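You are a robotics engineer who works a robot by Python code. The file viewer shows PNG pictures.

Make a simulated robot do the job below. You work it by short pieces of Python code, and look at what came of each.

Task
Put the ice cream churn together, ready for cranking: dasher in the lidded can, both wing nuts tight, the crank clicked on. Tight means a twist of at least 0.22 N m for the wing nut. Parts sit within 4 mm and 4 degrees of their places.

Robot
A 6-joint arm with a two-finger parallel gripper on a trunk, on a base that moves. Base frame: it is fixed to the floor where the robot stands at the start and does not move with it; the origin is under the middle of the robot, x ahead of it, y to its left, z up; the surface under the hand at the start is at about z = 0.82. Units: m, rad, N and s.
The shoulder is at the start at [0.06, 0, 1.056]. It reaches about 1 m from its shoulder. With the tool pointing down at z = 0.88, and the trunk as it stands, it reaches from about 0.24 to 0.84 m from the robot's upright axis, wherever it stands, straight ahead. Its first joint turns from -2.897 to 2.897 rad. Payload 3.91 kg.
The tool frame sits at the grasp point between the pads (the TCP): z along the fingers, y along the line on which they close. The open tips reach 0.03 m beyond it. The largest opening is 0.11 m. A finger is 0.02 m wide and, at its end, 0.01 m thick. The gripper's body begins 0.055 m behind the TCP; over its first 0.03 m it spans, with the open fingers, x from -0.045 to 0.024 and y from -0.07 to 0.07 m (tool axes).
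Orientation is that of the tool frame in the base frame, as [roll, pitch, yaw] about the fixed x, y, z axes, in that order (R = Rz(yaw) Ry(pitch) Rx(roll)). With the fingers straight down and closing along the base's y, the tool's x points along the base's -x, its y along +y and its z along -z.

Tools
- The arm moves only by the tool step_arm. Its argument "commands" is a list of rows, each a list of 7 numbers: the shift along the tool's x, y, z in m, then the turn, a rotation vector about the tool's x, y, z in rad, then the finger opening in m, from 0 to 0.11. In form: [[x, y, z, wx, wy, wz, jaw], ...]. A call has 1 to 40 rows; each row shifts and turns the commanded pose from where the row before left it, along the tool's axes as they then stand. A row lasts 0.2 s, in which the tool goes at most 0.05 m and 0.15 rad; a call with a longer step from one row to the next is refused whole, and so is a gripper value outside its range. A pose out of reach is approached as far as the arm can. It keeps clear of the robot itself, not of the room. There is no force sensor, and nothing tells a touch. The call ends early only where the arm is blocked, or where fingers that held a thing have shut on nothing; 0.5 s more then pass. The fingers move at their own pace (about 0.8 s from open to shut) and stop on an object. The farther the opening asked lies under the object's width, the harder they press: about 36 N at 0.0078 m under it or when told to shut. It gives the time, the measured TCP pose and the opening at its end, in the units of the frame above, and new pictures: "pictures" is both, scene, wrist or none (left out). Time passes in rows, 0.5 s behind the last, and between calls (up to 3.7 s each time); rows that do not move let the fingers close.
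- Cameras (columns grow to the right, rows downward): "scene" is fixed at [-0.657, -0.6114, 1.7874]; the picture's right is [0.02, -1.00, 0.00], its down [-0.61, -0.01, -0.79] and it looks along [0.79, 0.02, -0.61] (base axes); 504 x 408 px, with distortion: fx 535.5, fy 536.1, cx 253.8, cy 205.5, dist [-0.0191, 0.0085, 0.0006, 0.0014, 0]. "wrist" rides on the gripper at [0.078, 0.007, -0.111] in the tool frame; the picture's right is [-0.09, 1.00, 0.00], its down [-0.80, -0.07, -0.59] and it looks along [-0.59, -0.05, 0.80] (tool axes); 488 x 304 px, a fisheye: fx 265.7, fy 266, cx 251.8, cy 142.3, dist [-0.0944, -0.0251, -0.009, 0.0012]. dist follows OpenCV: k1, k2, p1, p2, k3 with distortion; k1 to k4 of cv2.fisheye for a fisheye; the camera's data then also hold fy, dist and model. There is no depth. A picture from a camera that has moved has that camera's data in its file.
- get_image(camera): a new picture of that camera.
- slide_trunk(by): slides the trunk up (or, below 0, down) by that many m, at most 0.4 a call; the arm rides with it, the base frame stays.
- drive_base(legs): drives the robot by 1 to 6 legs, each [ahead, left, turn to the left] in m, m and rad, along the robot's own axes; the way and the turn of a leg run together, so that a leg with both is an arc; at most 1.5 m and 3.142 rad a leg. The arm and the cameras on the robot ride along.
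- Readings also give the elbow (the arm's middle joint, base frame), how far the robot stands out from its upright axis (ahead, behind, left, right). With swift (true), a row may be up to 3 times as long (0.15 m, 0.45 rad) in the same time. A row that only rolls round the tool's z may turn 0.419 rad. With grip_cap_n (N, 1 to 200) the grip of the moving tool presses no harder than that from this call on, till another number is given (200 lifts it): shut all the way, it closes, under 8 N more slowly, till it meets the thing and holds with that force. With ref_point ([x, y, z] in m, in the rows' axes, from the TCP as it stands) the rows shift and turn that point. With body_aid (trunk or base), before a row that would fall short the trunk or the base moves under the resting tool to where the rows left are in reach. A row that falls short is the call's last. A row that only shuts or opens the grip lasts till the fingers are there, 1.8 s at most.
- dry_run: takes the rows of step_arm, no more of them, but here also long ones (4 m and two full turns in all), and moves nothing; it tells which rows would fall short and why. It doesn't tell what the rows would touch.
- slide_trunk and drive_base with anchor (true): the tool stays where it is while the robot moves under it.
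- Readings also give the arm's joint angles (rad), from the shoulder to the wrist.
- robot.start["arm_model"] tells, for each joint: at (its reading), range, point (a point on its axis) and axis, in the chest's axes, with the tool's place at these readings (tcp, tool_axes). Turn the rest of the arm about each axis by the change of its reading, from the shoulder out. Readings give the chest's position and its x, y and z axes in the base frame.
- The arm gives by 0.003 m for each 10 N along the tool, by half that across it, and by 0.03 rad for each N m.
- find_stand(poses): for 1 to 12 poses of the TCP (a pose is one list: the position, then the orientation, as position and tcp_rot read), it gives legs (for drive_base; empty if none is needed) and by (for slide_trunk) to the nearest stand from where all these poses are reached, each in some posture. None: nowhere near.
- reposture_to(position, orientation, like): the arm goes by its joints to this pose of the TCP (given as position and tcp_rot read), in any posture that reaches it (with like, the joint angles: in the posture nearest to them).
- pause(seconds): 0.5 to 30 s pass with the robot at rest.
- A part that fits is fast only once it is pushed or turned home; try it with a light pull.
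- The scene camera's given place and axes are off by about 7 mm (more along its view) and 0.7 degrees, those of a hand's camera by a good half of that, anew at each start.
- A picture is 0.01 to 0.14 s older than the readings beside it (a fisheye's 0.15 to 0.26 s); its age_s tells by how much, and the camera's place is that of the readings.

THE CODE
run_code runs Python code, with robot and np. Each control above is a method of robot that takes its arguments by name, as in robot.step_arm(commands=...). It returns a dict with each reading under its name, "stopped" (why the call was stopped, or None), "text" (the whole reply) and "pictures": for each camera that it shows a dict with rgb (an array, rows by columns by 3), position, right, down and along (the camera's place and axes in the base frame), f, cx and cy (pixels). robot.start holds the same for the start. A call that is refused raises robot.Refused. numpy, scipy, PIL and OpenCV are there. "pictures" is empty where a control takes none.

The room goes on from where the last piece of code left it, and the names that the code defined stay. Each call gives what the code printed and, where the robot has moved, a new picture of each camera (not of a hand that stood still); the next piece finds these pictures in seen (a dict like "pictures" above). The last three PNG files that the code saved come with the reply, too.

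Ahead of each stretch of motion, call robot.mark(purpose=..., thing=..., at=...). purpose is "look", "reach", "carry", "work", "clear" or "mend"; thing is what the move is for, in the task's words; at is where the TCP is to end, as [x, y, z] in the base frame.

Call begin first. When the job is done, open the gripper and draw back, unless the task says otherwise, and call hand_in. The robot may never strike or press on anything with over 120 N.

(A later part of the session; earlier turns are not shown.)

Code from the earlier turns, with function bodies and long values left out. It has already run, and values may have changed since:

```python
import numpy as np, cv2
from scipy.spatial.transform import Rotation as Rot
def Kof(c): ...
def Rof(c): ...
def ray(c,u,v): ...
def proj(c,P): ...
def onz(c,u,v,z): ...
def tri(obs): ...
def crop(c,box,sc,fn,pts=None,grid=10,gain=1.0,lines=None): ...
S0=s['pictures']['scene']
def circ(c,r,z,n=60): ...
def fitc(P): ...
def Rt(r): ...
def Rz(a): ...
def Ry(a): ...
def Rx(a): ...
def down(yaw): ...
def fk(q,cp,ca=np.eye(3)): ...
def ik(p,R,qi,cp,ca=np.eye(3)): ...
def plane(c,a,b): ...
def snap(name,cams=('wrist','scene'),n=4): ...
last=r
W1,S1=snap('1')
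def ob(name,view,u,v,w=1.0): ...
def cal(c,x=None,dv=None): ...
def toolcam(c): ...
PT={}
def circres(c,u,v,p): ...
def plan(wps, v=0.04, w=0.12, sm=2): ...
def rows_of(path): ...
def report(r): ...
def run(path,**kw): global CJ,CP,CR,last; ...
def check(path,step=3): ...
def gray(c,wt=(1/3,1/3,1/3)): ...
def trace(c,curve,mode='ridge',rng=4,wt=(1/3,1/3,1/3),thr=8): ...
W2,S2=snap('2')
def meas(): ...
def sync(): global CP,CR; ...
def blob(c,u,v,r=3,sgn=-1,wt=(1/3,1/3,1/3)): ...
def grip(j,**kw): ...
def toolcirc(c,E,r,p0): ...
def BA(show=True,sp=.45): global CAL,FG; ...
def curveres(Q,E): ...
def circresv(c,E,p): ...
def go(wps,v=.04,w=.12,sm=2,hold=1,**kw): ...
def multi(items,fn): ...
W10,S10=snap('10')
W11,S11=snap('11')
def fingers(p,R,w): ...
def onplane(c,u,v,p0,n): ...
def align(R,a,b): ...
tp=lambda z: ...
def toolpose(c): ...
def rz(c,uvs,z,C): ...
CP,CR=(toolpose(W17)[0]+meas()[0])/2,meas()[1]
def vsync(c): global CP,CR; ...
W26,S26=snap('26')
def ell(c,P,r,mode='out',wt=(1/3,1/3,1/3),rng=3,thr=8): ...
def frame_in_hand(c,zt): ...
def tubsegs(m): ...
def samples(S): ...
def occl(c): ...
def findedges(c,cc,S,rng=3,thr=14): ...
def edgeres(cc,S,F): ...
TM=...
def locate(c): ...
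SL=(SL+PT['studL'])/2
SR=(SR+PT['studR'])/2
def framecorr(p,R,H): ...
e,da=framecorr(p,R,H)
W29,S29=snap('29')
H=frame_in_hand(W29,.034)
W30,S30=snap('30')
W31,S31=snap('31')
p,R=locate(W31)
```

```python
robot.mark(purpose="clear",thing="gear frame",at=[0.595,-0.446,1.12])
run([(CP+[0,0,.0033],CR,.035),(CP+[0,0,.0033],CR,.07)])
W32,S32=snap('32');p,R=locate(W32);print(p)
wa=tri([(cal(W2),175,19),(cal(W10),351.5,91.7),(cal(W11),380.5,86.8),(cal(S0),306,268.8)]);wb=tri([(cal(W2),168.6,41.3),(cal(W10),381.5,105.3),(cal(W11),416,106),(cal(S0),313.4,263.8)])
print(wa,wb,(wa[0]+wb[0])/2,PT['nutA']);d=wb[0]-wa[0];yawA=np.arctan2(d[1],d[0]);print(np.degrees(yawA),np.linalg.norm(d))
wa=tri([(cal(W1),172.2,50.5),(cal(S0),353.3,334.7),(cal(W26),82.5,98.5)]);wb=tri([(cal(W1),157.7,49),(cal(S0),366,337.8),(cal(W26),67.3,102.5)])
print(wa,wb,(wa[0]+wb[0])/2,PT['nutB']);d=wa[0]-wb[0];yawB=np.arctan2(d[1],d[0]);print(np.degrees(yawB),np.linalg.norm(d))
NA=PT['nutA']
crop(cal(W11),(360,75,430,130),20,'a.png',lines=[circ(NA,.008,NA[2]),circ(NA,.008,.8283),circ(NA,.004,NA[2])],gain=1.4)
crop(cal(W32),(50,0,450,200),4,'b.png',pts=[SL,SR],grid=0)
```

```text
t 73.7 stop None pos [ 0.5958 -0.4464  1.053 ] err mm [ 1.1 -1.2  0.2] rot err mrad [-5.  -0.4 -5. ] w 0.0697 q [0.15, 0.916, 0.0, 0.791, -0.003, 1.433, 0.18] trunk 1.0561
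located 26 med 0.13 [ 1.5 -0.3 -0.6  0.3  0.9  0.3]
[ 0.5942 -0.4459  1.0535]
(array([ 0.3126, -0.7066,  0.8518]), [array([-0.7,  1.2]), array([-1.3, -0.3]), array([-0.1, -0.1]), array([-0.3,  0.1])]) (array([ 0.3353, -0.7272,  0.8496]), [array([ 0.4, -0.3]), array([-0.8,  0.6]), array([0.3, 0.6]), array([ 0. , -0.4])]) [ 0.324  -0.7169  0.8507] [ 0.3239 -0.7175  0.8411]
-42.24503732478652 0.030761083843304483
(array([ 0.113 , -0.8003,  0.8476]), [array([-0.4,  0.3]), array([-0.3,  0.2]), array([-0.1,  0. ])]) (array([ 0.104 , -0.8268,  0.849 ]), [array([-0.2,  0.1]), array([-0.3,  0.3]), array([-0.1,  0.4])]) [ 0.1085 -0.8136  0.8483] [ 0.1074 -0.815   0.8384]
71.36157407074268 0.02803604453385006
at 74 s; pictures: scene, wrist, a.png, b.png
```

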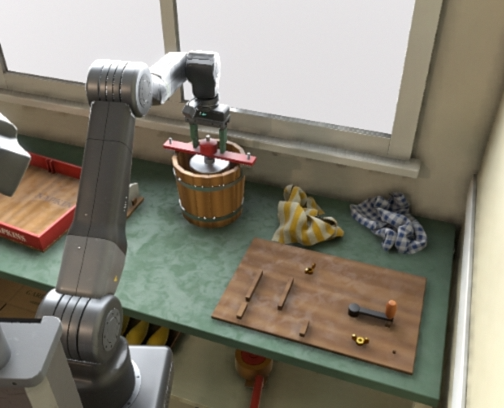

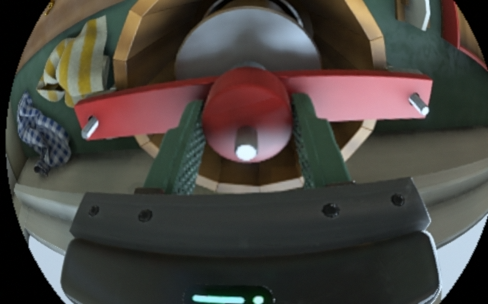

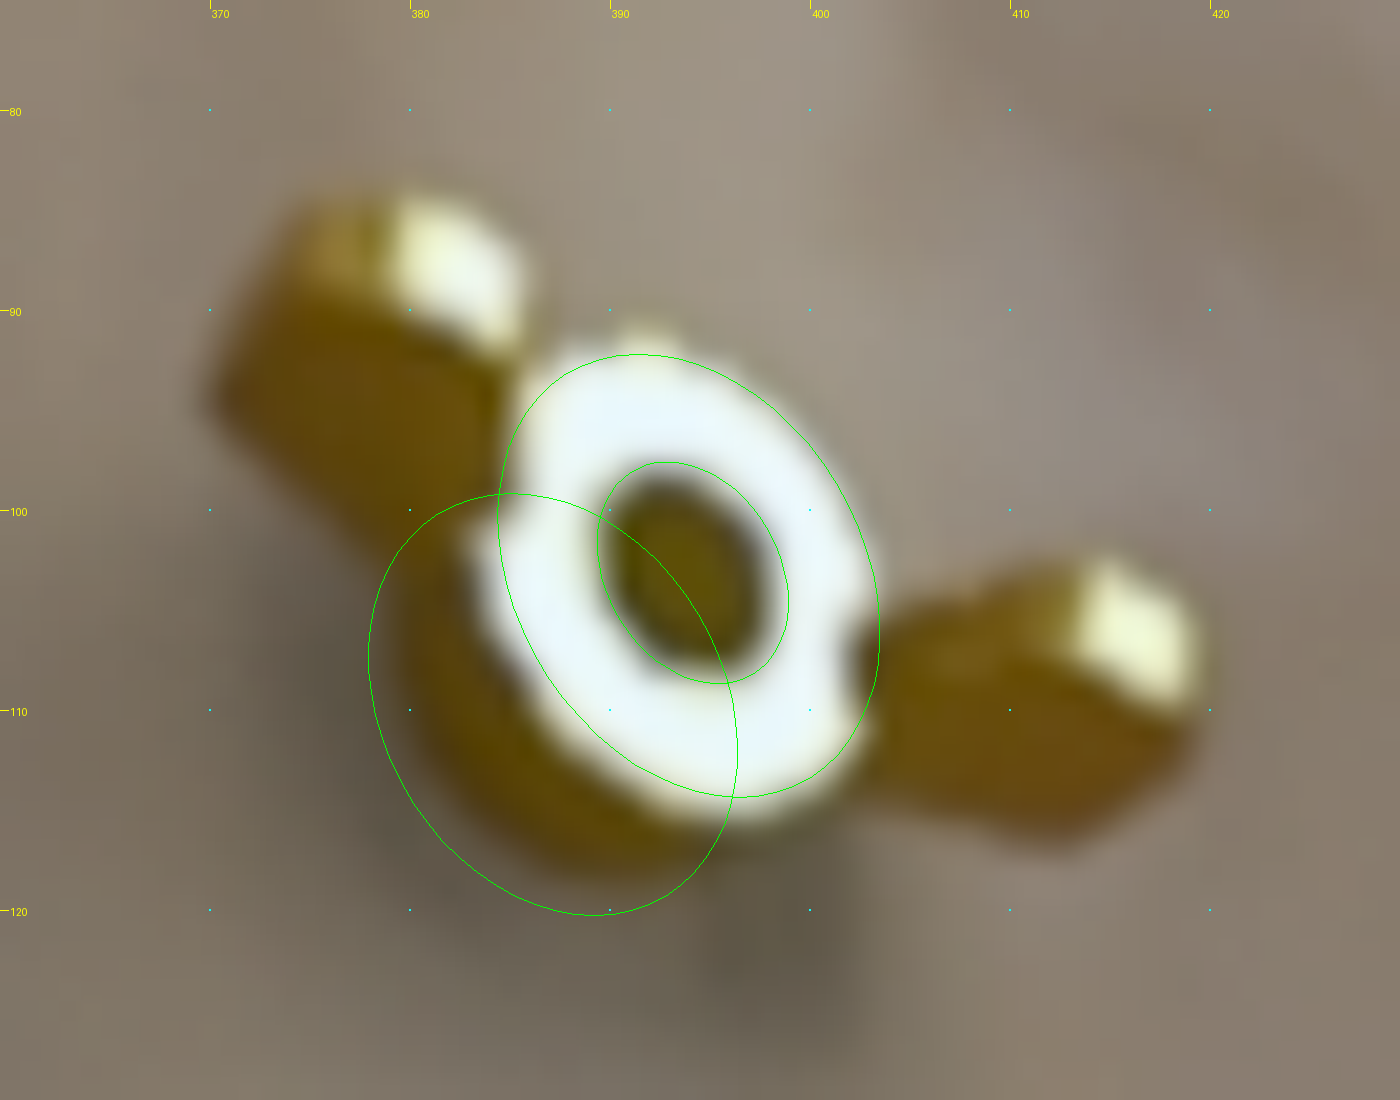

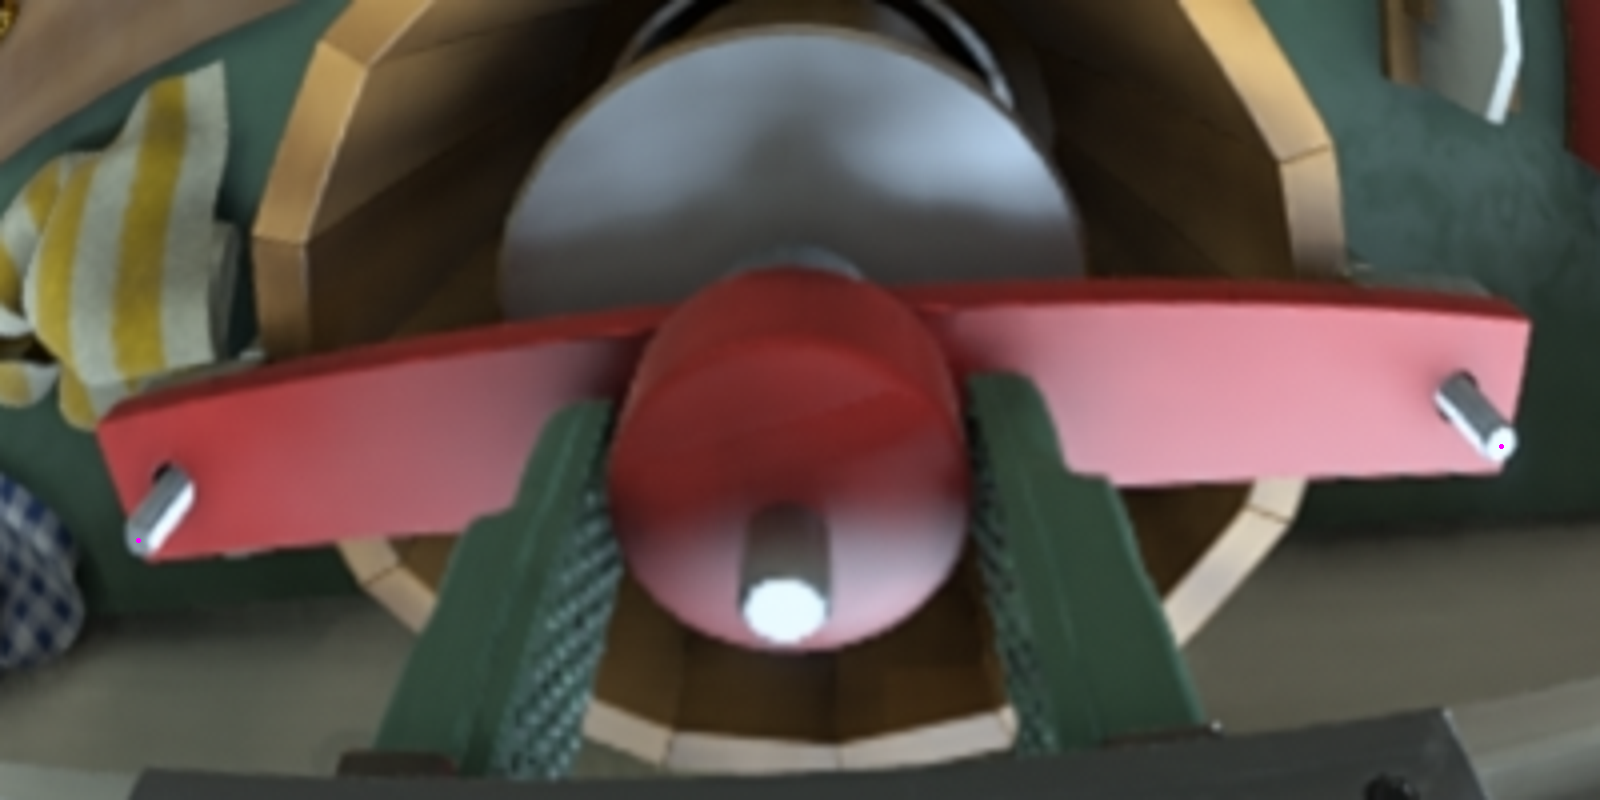

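```python
robot.mark(purpose="reach",thing="wing nut",at=[float(NA[0]),float(NA[1]),0.861])
vsync(W32);RA=down(yawA)
wps=[([CP[0],CP[1],1.105],None,.07,.025),([.53,-.51,1.115],down(-.42),.06),([.39,-.65,1.01],down(-.65),.045),([NA[0],NA[1],.90],RA,.04)]
go(wps,hold=2)
W33,S33=snap('33')
crop(cal(W33),(190,30,310,130),12,'a.png',lines=[circ(NA,.008,NA[2]),circ(NA,.004,NA[2])],gain=1.2)
```

```text
t 77.6 stop None pos [ 0.325  -0.7186  0.9009] err mm [ 1.1 -1.1  0.9] rot err mrad [1.6 2.6 6.7] w 0.0397 q [0.745, 0.909, 0.0, 1.292, -0.002, 0.942, -0.014] trunk 1.0548
at 78 s; pictures: scene, wrist, a.png
```

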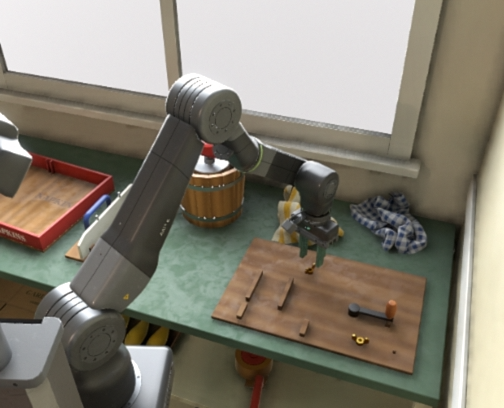

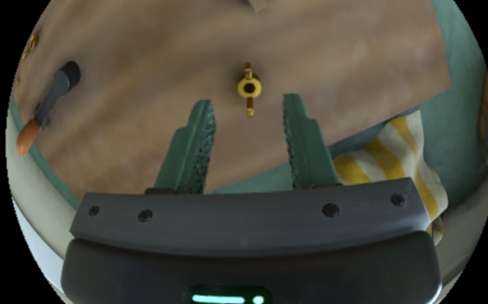

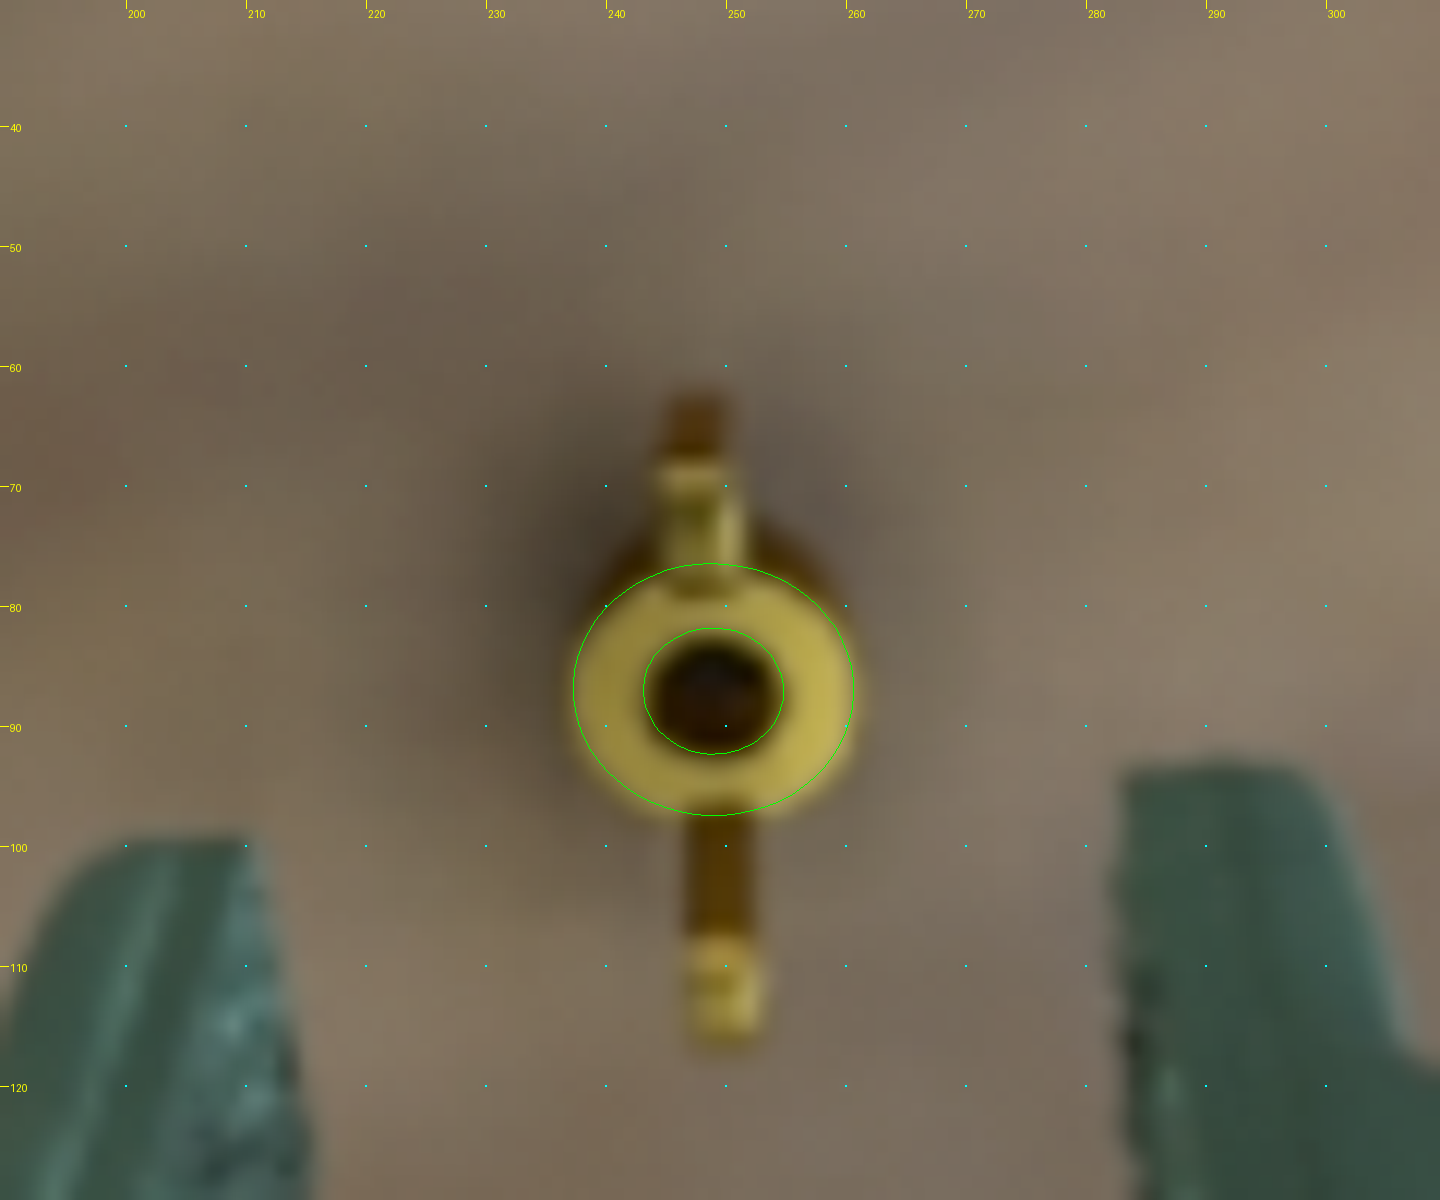

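```python
e=ell(cal(W33),NA,.004,'out',(.6,.4,0));NA1=onz(cal(W33),*e[0],NA[2]);d=onz(cal(W33),250,113,.85)-onz(cal(W33),247.6,69,.85);yawA=np.arctan2(d[1],d[0]);print(e,NA1,np.degrees(yawA))
NA1=(NA1+NA)/2;RA=down(yawA);vsync(W33)
go([([NA1[0],NA1[1],.875],RA,.034),([NA1[0],NA1[1],.861],RA,.032,.01)],v=.016,hold=2)
W34,S34=snap('34');p,R=meas();print(p)
tc=cal(toolcam(W34));zt=p[2]-NA[2]
e=ell(tc,np.array([0,0,zt]),.004,'out',(.6,.4,0),rng=4);print(e,onz(tc,*e[0],zt))
crop(tc,(190,60,310,160),12,'a.png',lines=[circ([0,0],.0083,zt),circ([0,0],.004,zt),[[.02,0,zt-.009],[-.02,0,zt-.009]]],gain=1.2)
```

```text
((249.0437469482422, 87.77317810058594), (10.27888298034668, 11.538053512573242), 88.11573791503906) [ 0.3243 -0.7178  0.8411] -44.14369734105967
t 79.8 stop None pos [ 0.3244 -0.7169  0.8599] err mm [ 0.3  0.8 -1.1] rot err mrad [-3.2 -2.5 -1.1] w 0.0317 q [0.745, 0.974, 0.0, 1.307, -0.002, 0.855, 0.028] trunk 1.0549
[ 0.3239 -0.7171  0.8599]
((248.27426147460938, 119.63556671142578), (12.249130249023438, 14.888710975646973), 92.80408477783203) [-0.0002  0.0003  0.0188]
at 80 s; pictures: scene, wrist, a.png
```

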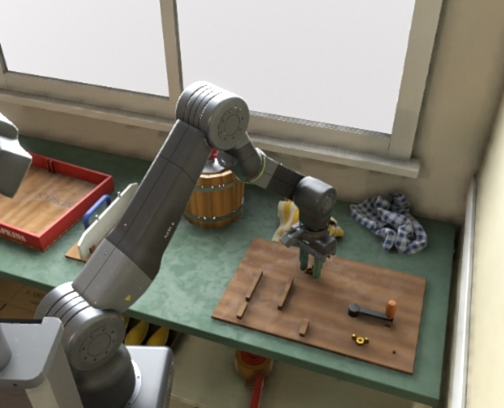

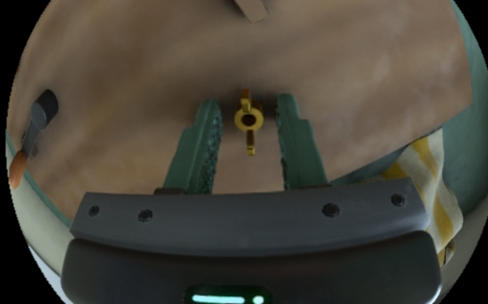

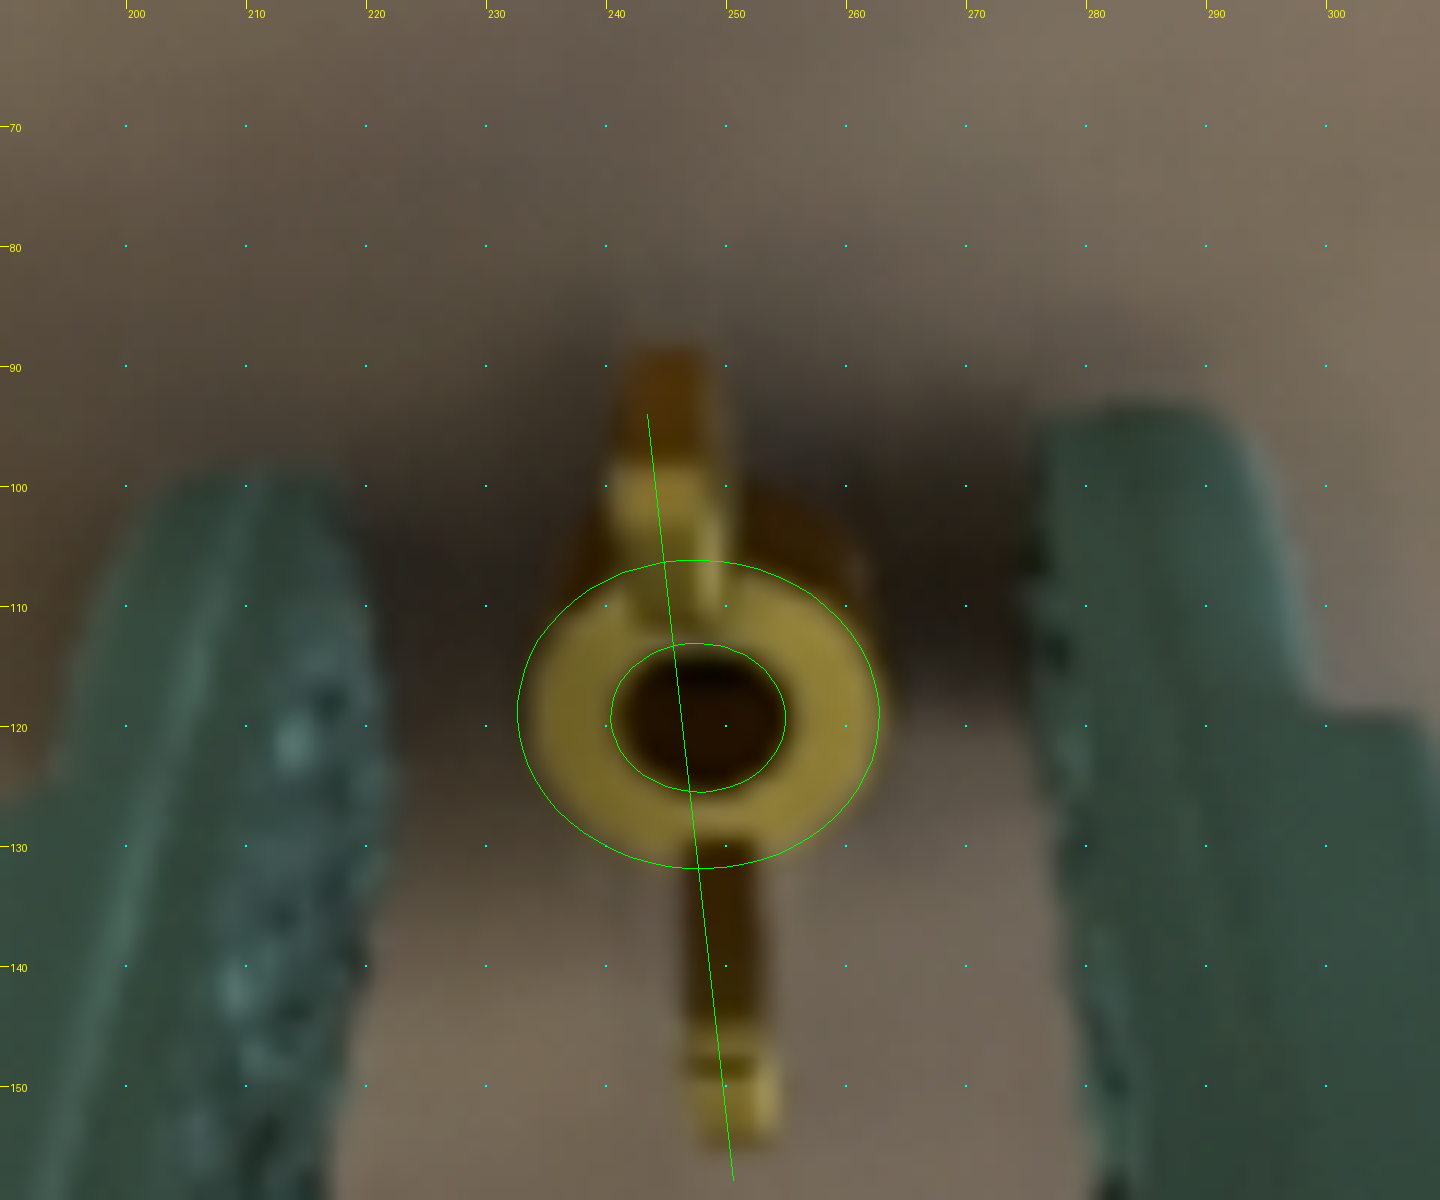

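```python
grip(.004)
W35,S35=snap('35');tc=cal(toolcam(W35));e=ell(tc,np.array([0,0,zt]),.004,'out',(.6,.4,0),rng=3);nutT=onz(tc,*e[0],zt);print(e,nutT)
robot.mark(purpose="carry",thing="wing nut",at=[float(SR[0]),float(SR[1]),1.062])
sync()
q,_=ik(np.r_[SR[:2],1.065],down(2.5),[.3,.9,0,.8,0,1.4,-2.8],last['chest position'],last['chest axes']);y0=2.5+(q[6]+2.88);print(q,y0)
wps=[(CP+[0,0,.025],None,None,.014),([.39,-.67,1.05],down(yawA+1.4),None),([.49,-.595,1.115],down(yawA+2.5),None),([SR[0],SR[1],1.105],down(y0),None)]
path=plan(wps,w=.145);check(path,4)
assert last['gripper_width']>.012
run(path+[path[-1]]*2)
W36,S36=snap('36');p,R=locate(W36);print(p)
crop(cal(W36),(50,0,450,200),4,'a.png',lines=list(tubsegs(TM)),pts=[SL,SR],grid=0)
crop(cal(W36),(190,50,310,160),12,'b.png',pts=[SR,SR-[0,0,.0167]])
```

```text
t 80.6 stop None pos [ 0.3251 -0.718   0.8604] err mm [ 1.  -0.3 -0.6] rot err mrad [-1.8 -1.  -1.1] w 0.0148 q [0.744, 0.976, 0.0, 1.302, -0.002, 0.859, 0.028] trunk 1.0549
((247.72915649414062, 118.41361236572266), (12.377571105957031, 14.99919605255127), 89.05492401123047) [0.0006 0.0001 0.0188]
[ 0.3247  0.9081  0.      0.7697 -0.0001  1.4627 -2.8245] 2.5555391736380124
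0 [ 0.3255 -0.7185  0.8641] [ 0.75  0.97  0.    1.3  -0.    0.87  0.03] 
4 [ 0.34   -0.7076  0.9224] [ 0.72  0.88  0.    1.27 -0.    0.99 -0.26] 
8 [ 0.3664 -0.6877  0.9898] [ 0.66  0.79  0.    1.21  0.    1.13 -0.78] 
12 [ 0.3962 -0.6654  1.0529] [ 0.6   0.74  0.    1.12  0.    1.29 -1.29] 
16 [ 0.4477 -0.6267  1.0875] [ 0.5   0.75  0.    1.    0.    1.4  -1.76] 
20 [ 0.4987 -0.5898  1.1135] [ 0.41  0.79  0.    0.85 -0.    1.5  -2.24] 
24 [ 0.5445 -0.5622  1.1067] [ 0.34  0.86  0.    0.73 -0.    1.54 -2.75] 
26 [ 0.556  -0.5553  1.105 ] [ 0.32  0.89  0.    0.7  -0.    1.56 -2.88] 
max joint step 0.1297118915801152 rows 27
every row is in reach
t 86.6 stop None pos [ 0.5563 -0.5555  1.1048] err mm [ 0.3 -0.2 -0.2] rot err mrad [ 2.7  3.  -2.9] w 0.0148 q [0.325, 0.887, 0.0, 0.7, 0.002, 1.557, -2.876] trunk 1.0559
located 73 med 0.11 [ 1.2  0.   0.3 -0.2  1.4  0.2]
[ 0.556  -0.5556  1.104 ]
at 87 s; pictures: scene, wrist, a.png, b.png
```

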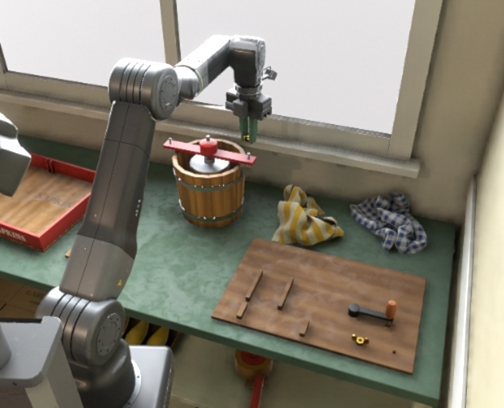

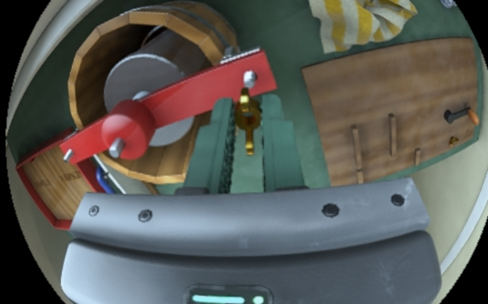

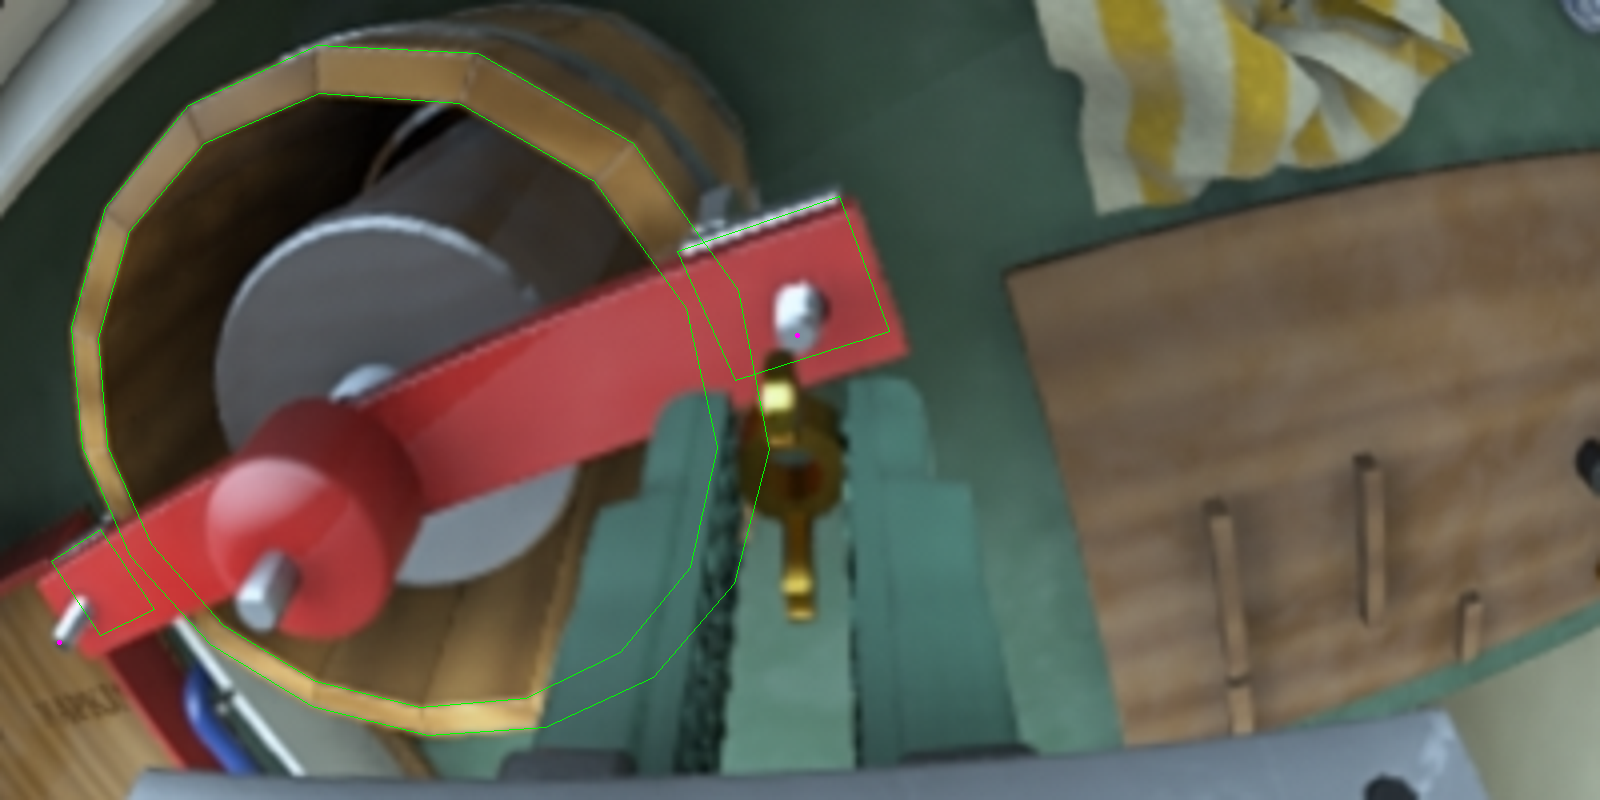

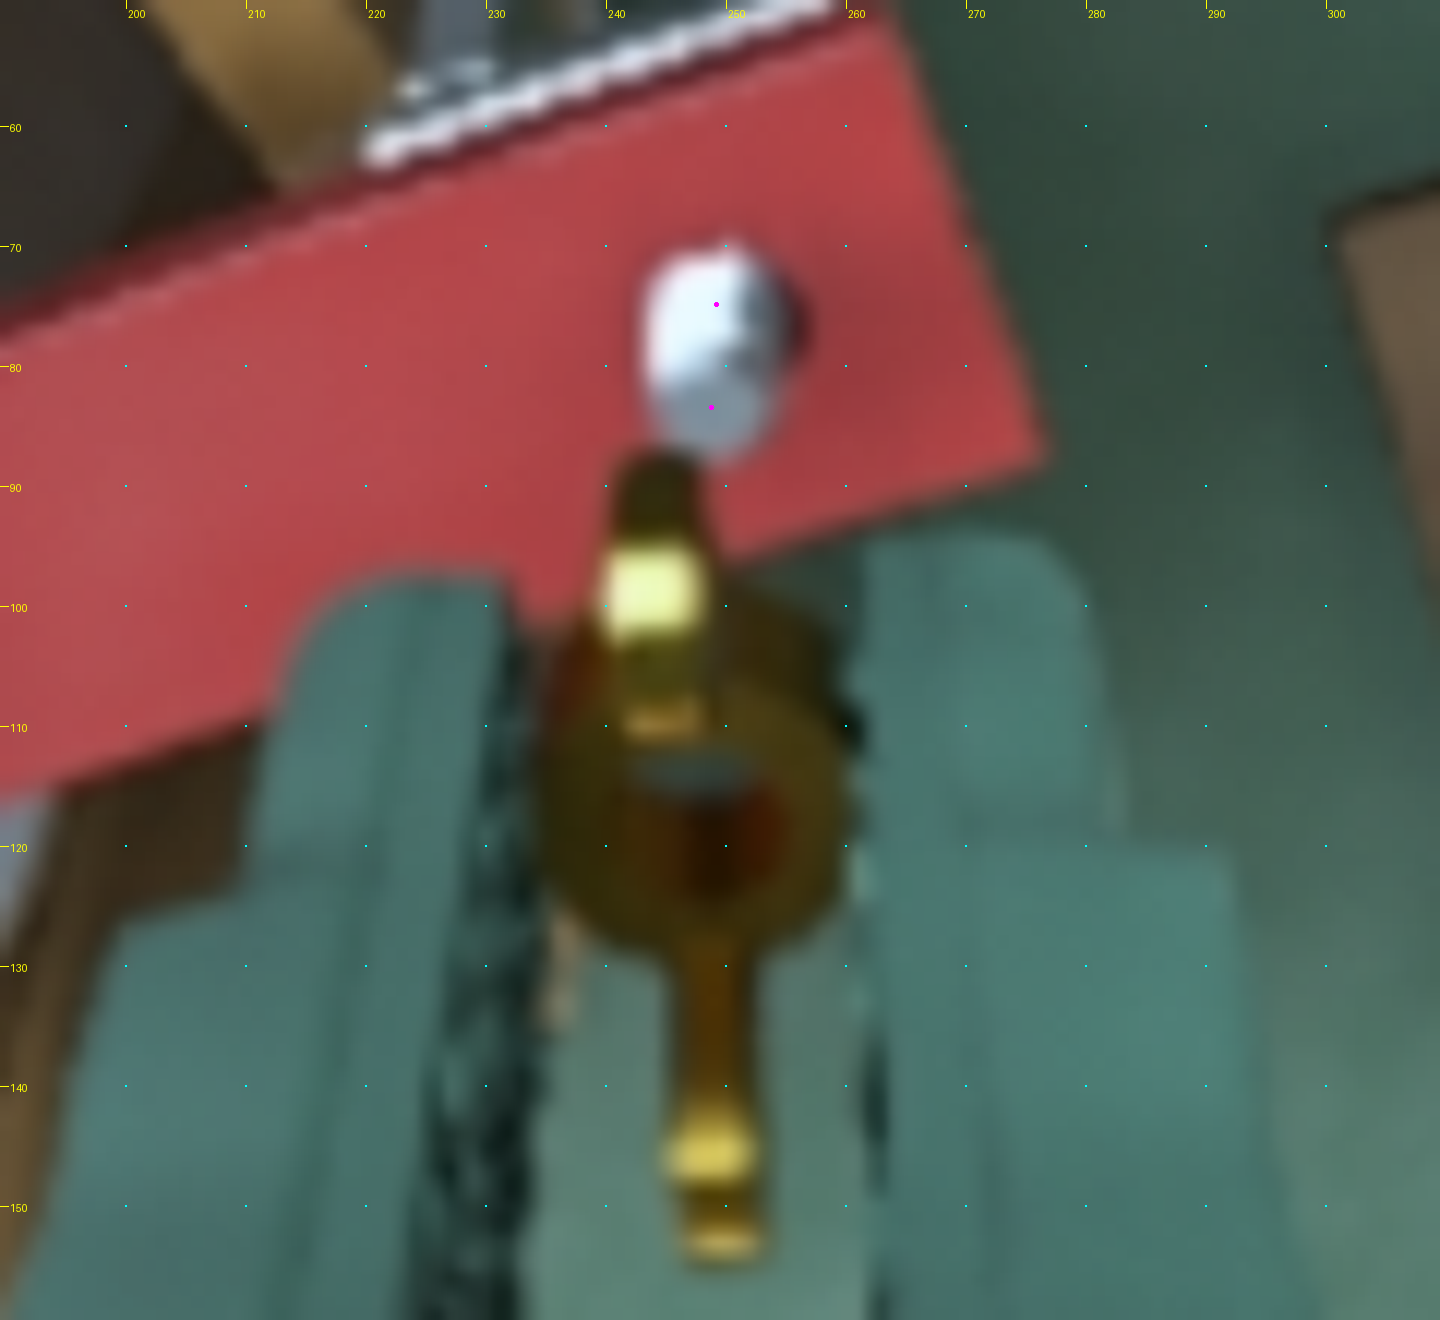

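```python
nutB_=np.array([.0005,.0001,.0318])
st=onz(cal(W36),248.7,83.8,1.036);print(st,SR,p+R@nutB_);ST=(st+SR)/2
CP,CR=p,Rot.from_matrix([R,meas()[1]]).mean().as_matrix()
RN=down(y0)
go([(ST+[0,0,.003]-RN@nutB_,RN,None,.013)],hold=2)
W37,S37=snap('37');p,R=locate(W37);print(p,'nut bottom err mm',1000*(p+R@nutB_-ST))
crop(cal(W37),(190,50,310,160),12,'b.png',pts=[SR,SR-[0,0,.0167]])
crop(cal(S37),(220,120,280,175),24,'c.png',grid=5,lines=[[SR,SR+[0,0,.016]]])
```

```text
[ 0.5558 -0.5551  1.036 ] [ 0.556  -0.5553  1.036 ] [ 0.5563 -0.5559  1.0722]
t 88.1 stop None pos [ 0.5552 -0.5547  1.07  ] err mm [-0.4  0.1 -0.8] rot err mrad [-4.9 -2.7  3. ] w 0.0148 q [0.323, 0.897, 0.0, 0.777, -0.003, 1.461, -2.882] trunk 1.0559
located 56 med 0.11 [ 1.  -0.3  0.3  0.3  0.8  0.3]
[ 0.5556 -0.5545  1.0702] nut bottom err mm [0.1526 0.1923 2.3887]
at 88 s; pictures: scene, wrist, b.png, c.png
```

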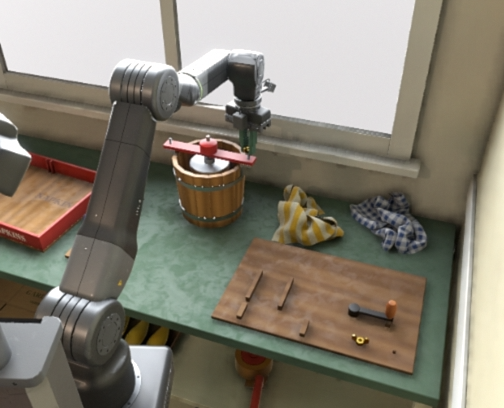

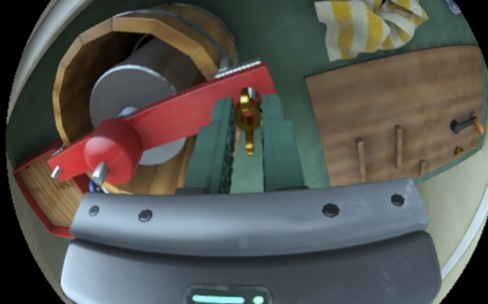

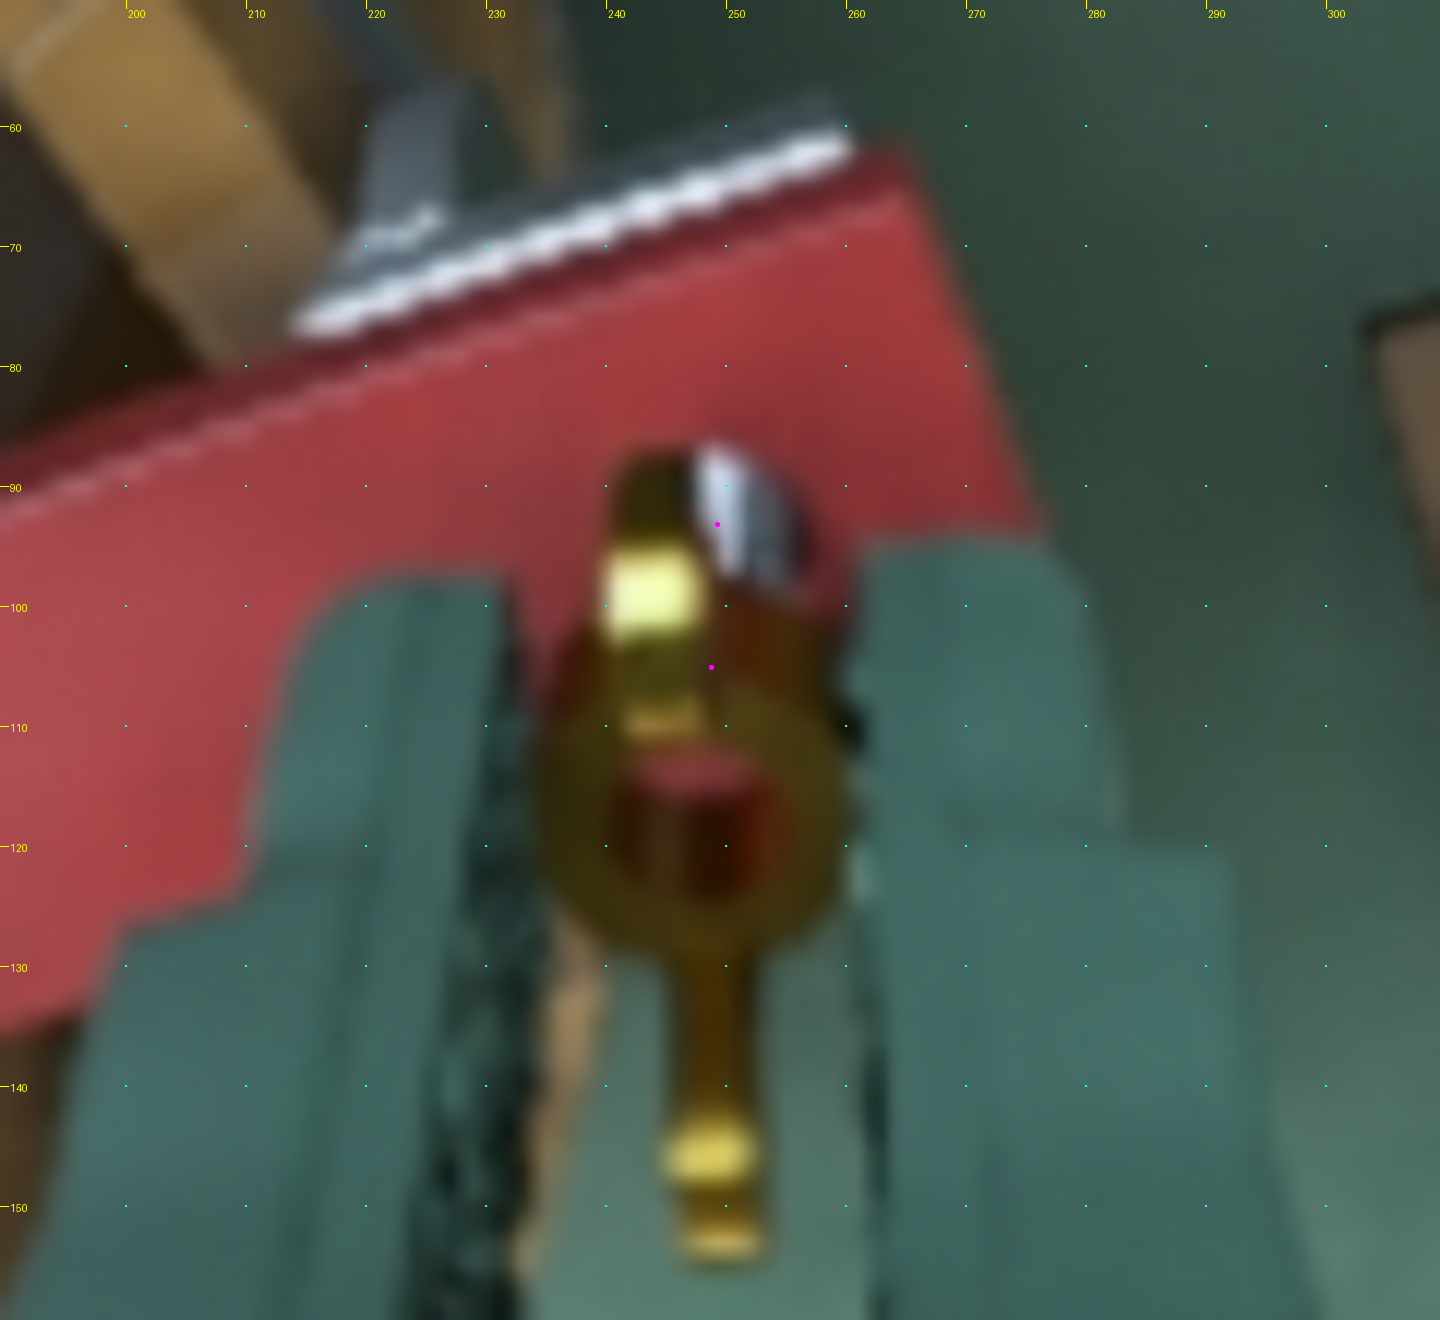

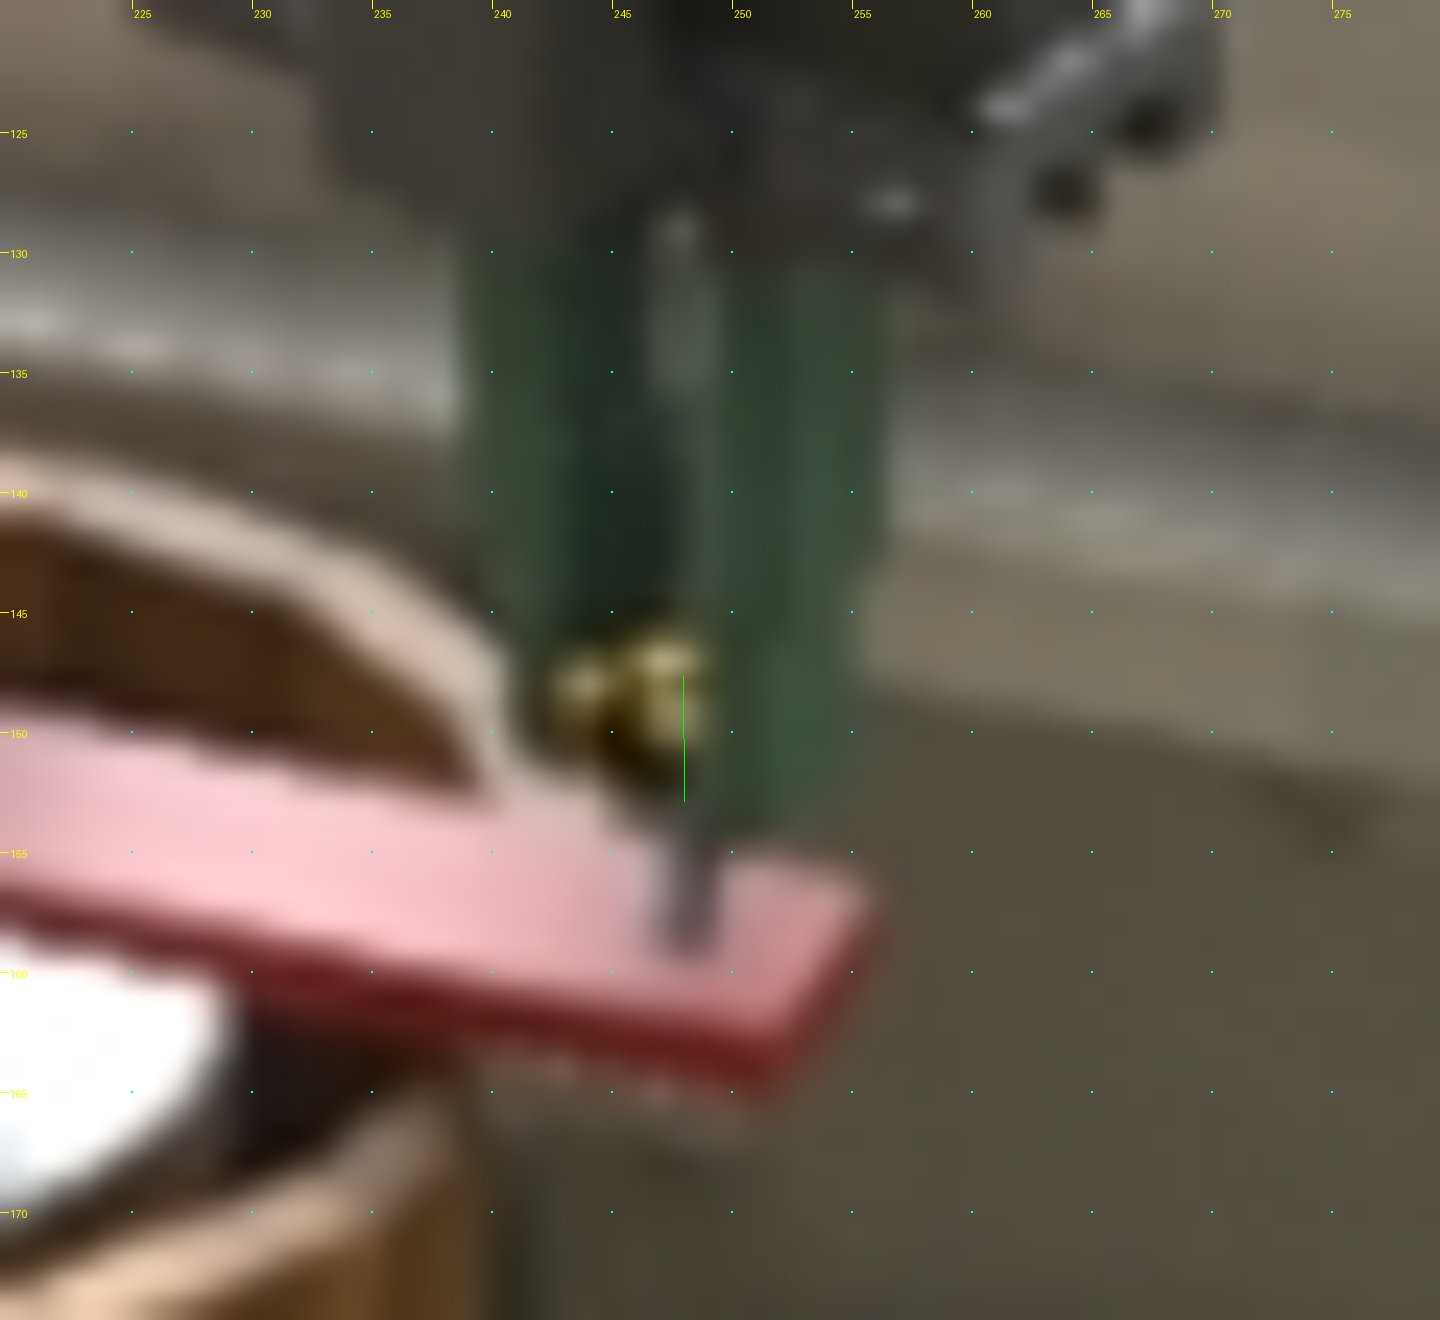

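```python
for z in (1.063,1.058,1.0535):
    go([([CP[0],CP[1],z],None,None,.005)],sm=1,hold=0)
    m=meas()[0];print(z,m)
    if m[2]-z>.0012: break
W38,S38=snap('38');p,R=locate(W38);print(p,'nut bottom err mm',1000*(p+R@nutB_-ST))
crop(cal(W38),(190,50,310,160),12,'b.png',pts=[SR,SR-[0,0,.0167]])
```

```text
t 89.0 stop None pos [ 0.555  -0.5533  1.0634] err mm [-0.6  1.5  0.4] rot err mrad [-4.1 -3.3  4. ] w 0.0148 q [0.323, 0.902, 0.0, 0.789, -0.003, 1.443, -2.88] trunk 1.0559
1.063 [ 0.555  -0.5535  1.0632]
t 89.7 stop None pos [ 0.556  -0.5543  1.0589] err mm [0.4 0.5 0.9] rot err mrad [-5.5 -3.6  4. ] w 0.0148 q [0.323, 0.906, 0.0, 0.794, -0.003, 1.435, -2.88] trunk 1.0559
1.058 [ 0.556  -0.5535  1.0587]
t 90.3 stop None pos [ 0.5558 -0.5544  1.0544] err mm [0.2 0.4 0.9] rot err mrad [-3.8 -4.7  4.1] w 0.0148 q [0.323, 0.909, 0.0, 0.796, -0.002, 1.429, -2.882] trunk 1.056
1.0535 [ 0.556  -0.5552  1.0549]
located 57 med 0.09 [-0.8  0.7  0.2 -0.6 -0.7 -1.1]
[ 0.5561 -0.5546  1.0557] nut bottom err mm [  0.7075   0.1269 -12.087 ]
at 90 s; pictures: scene, wrist, b.png
```

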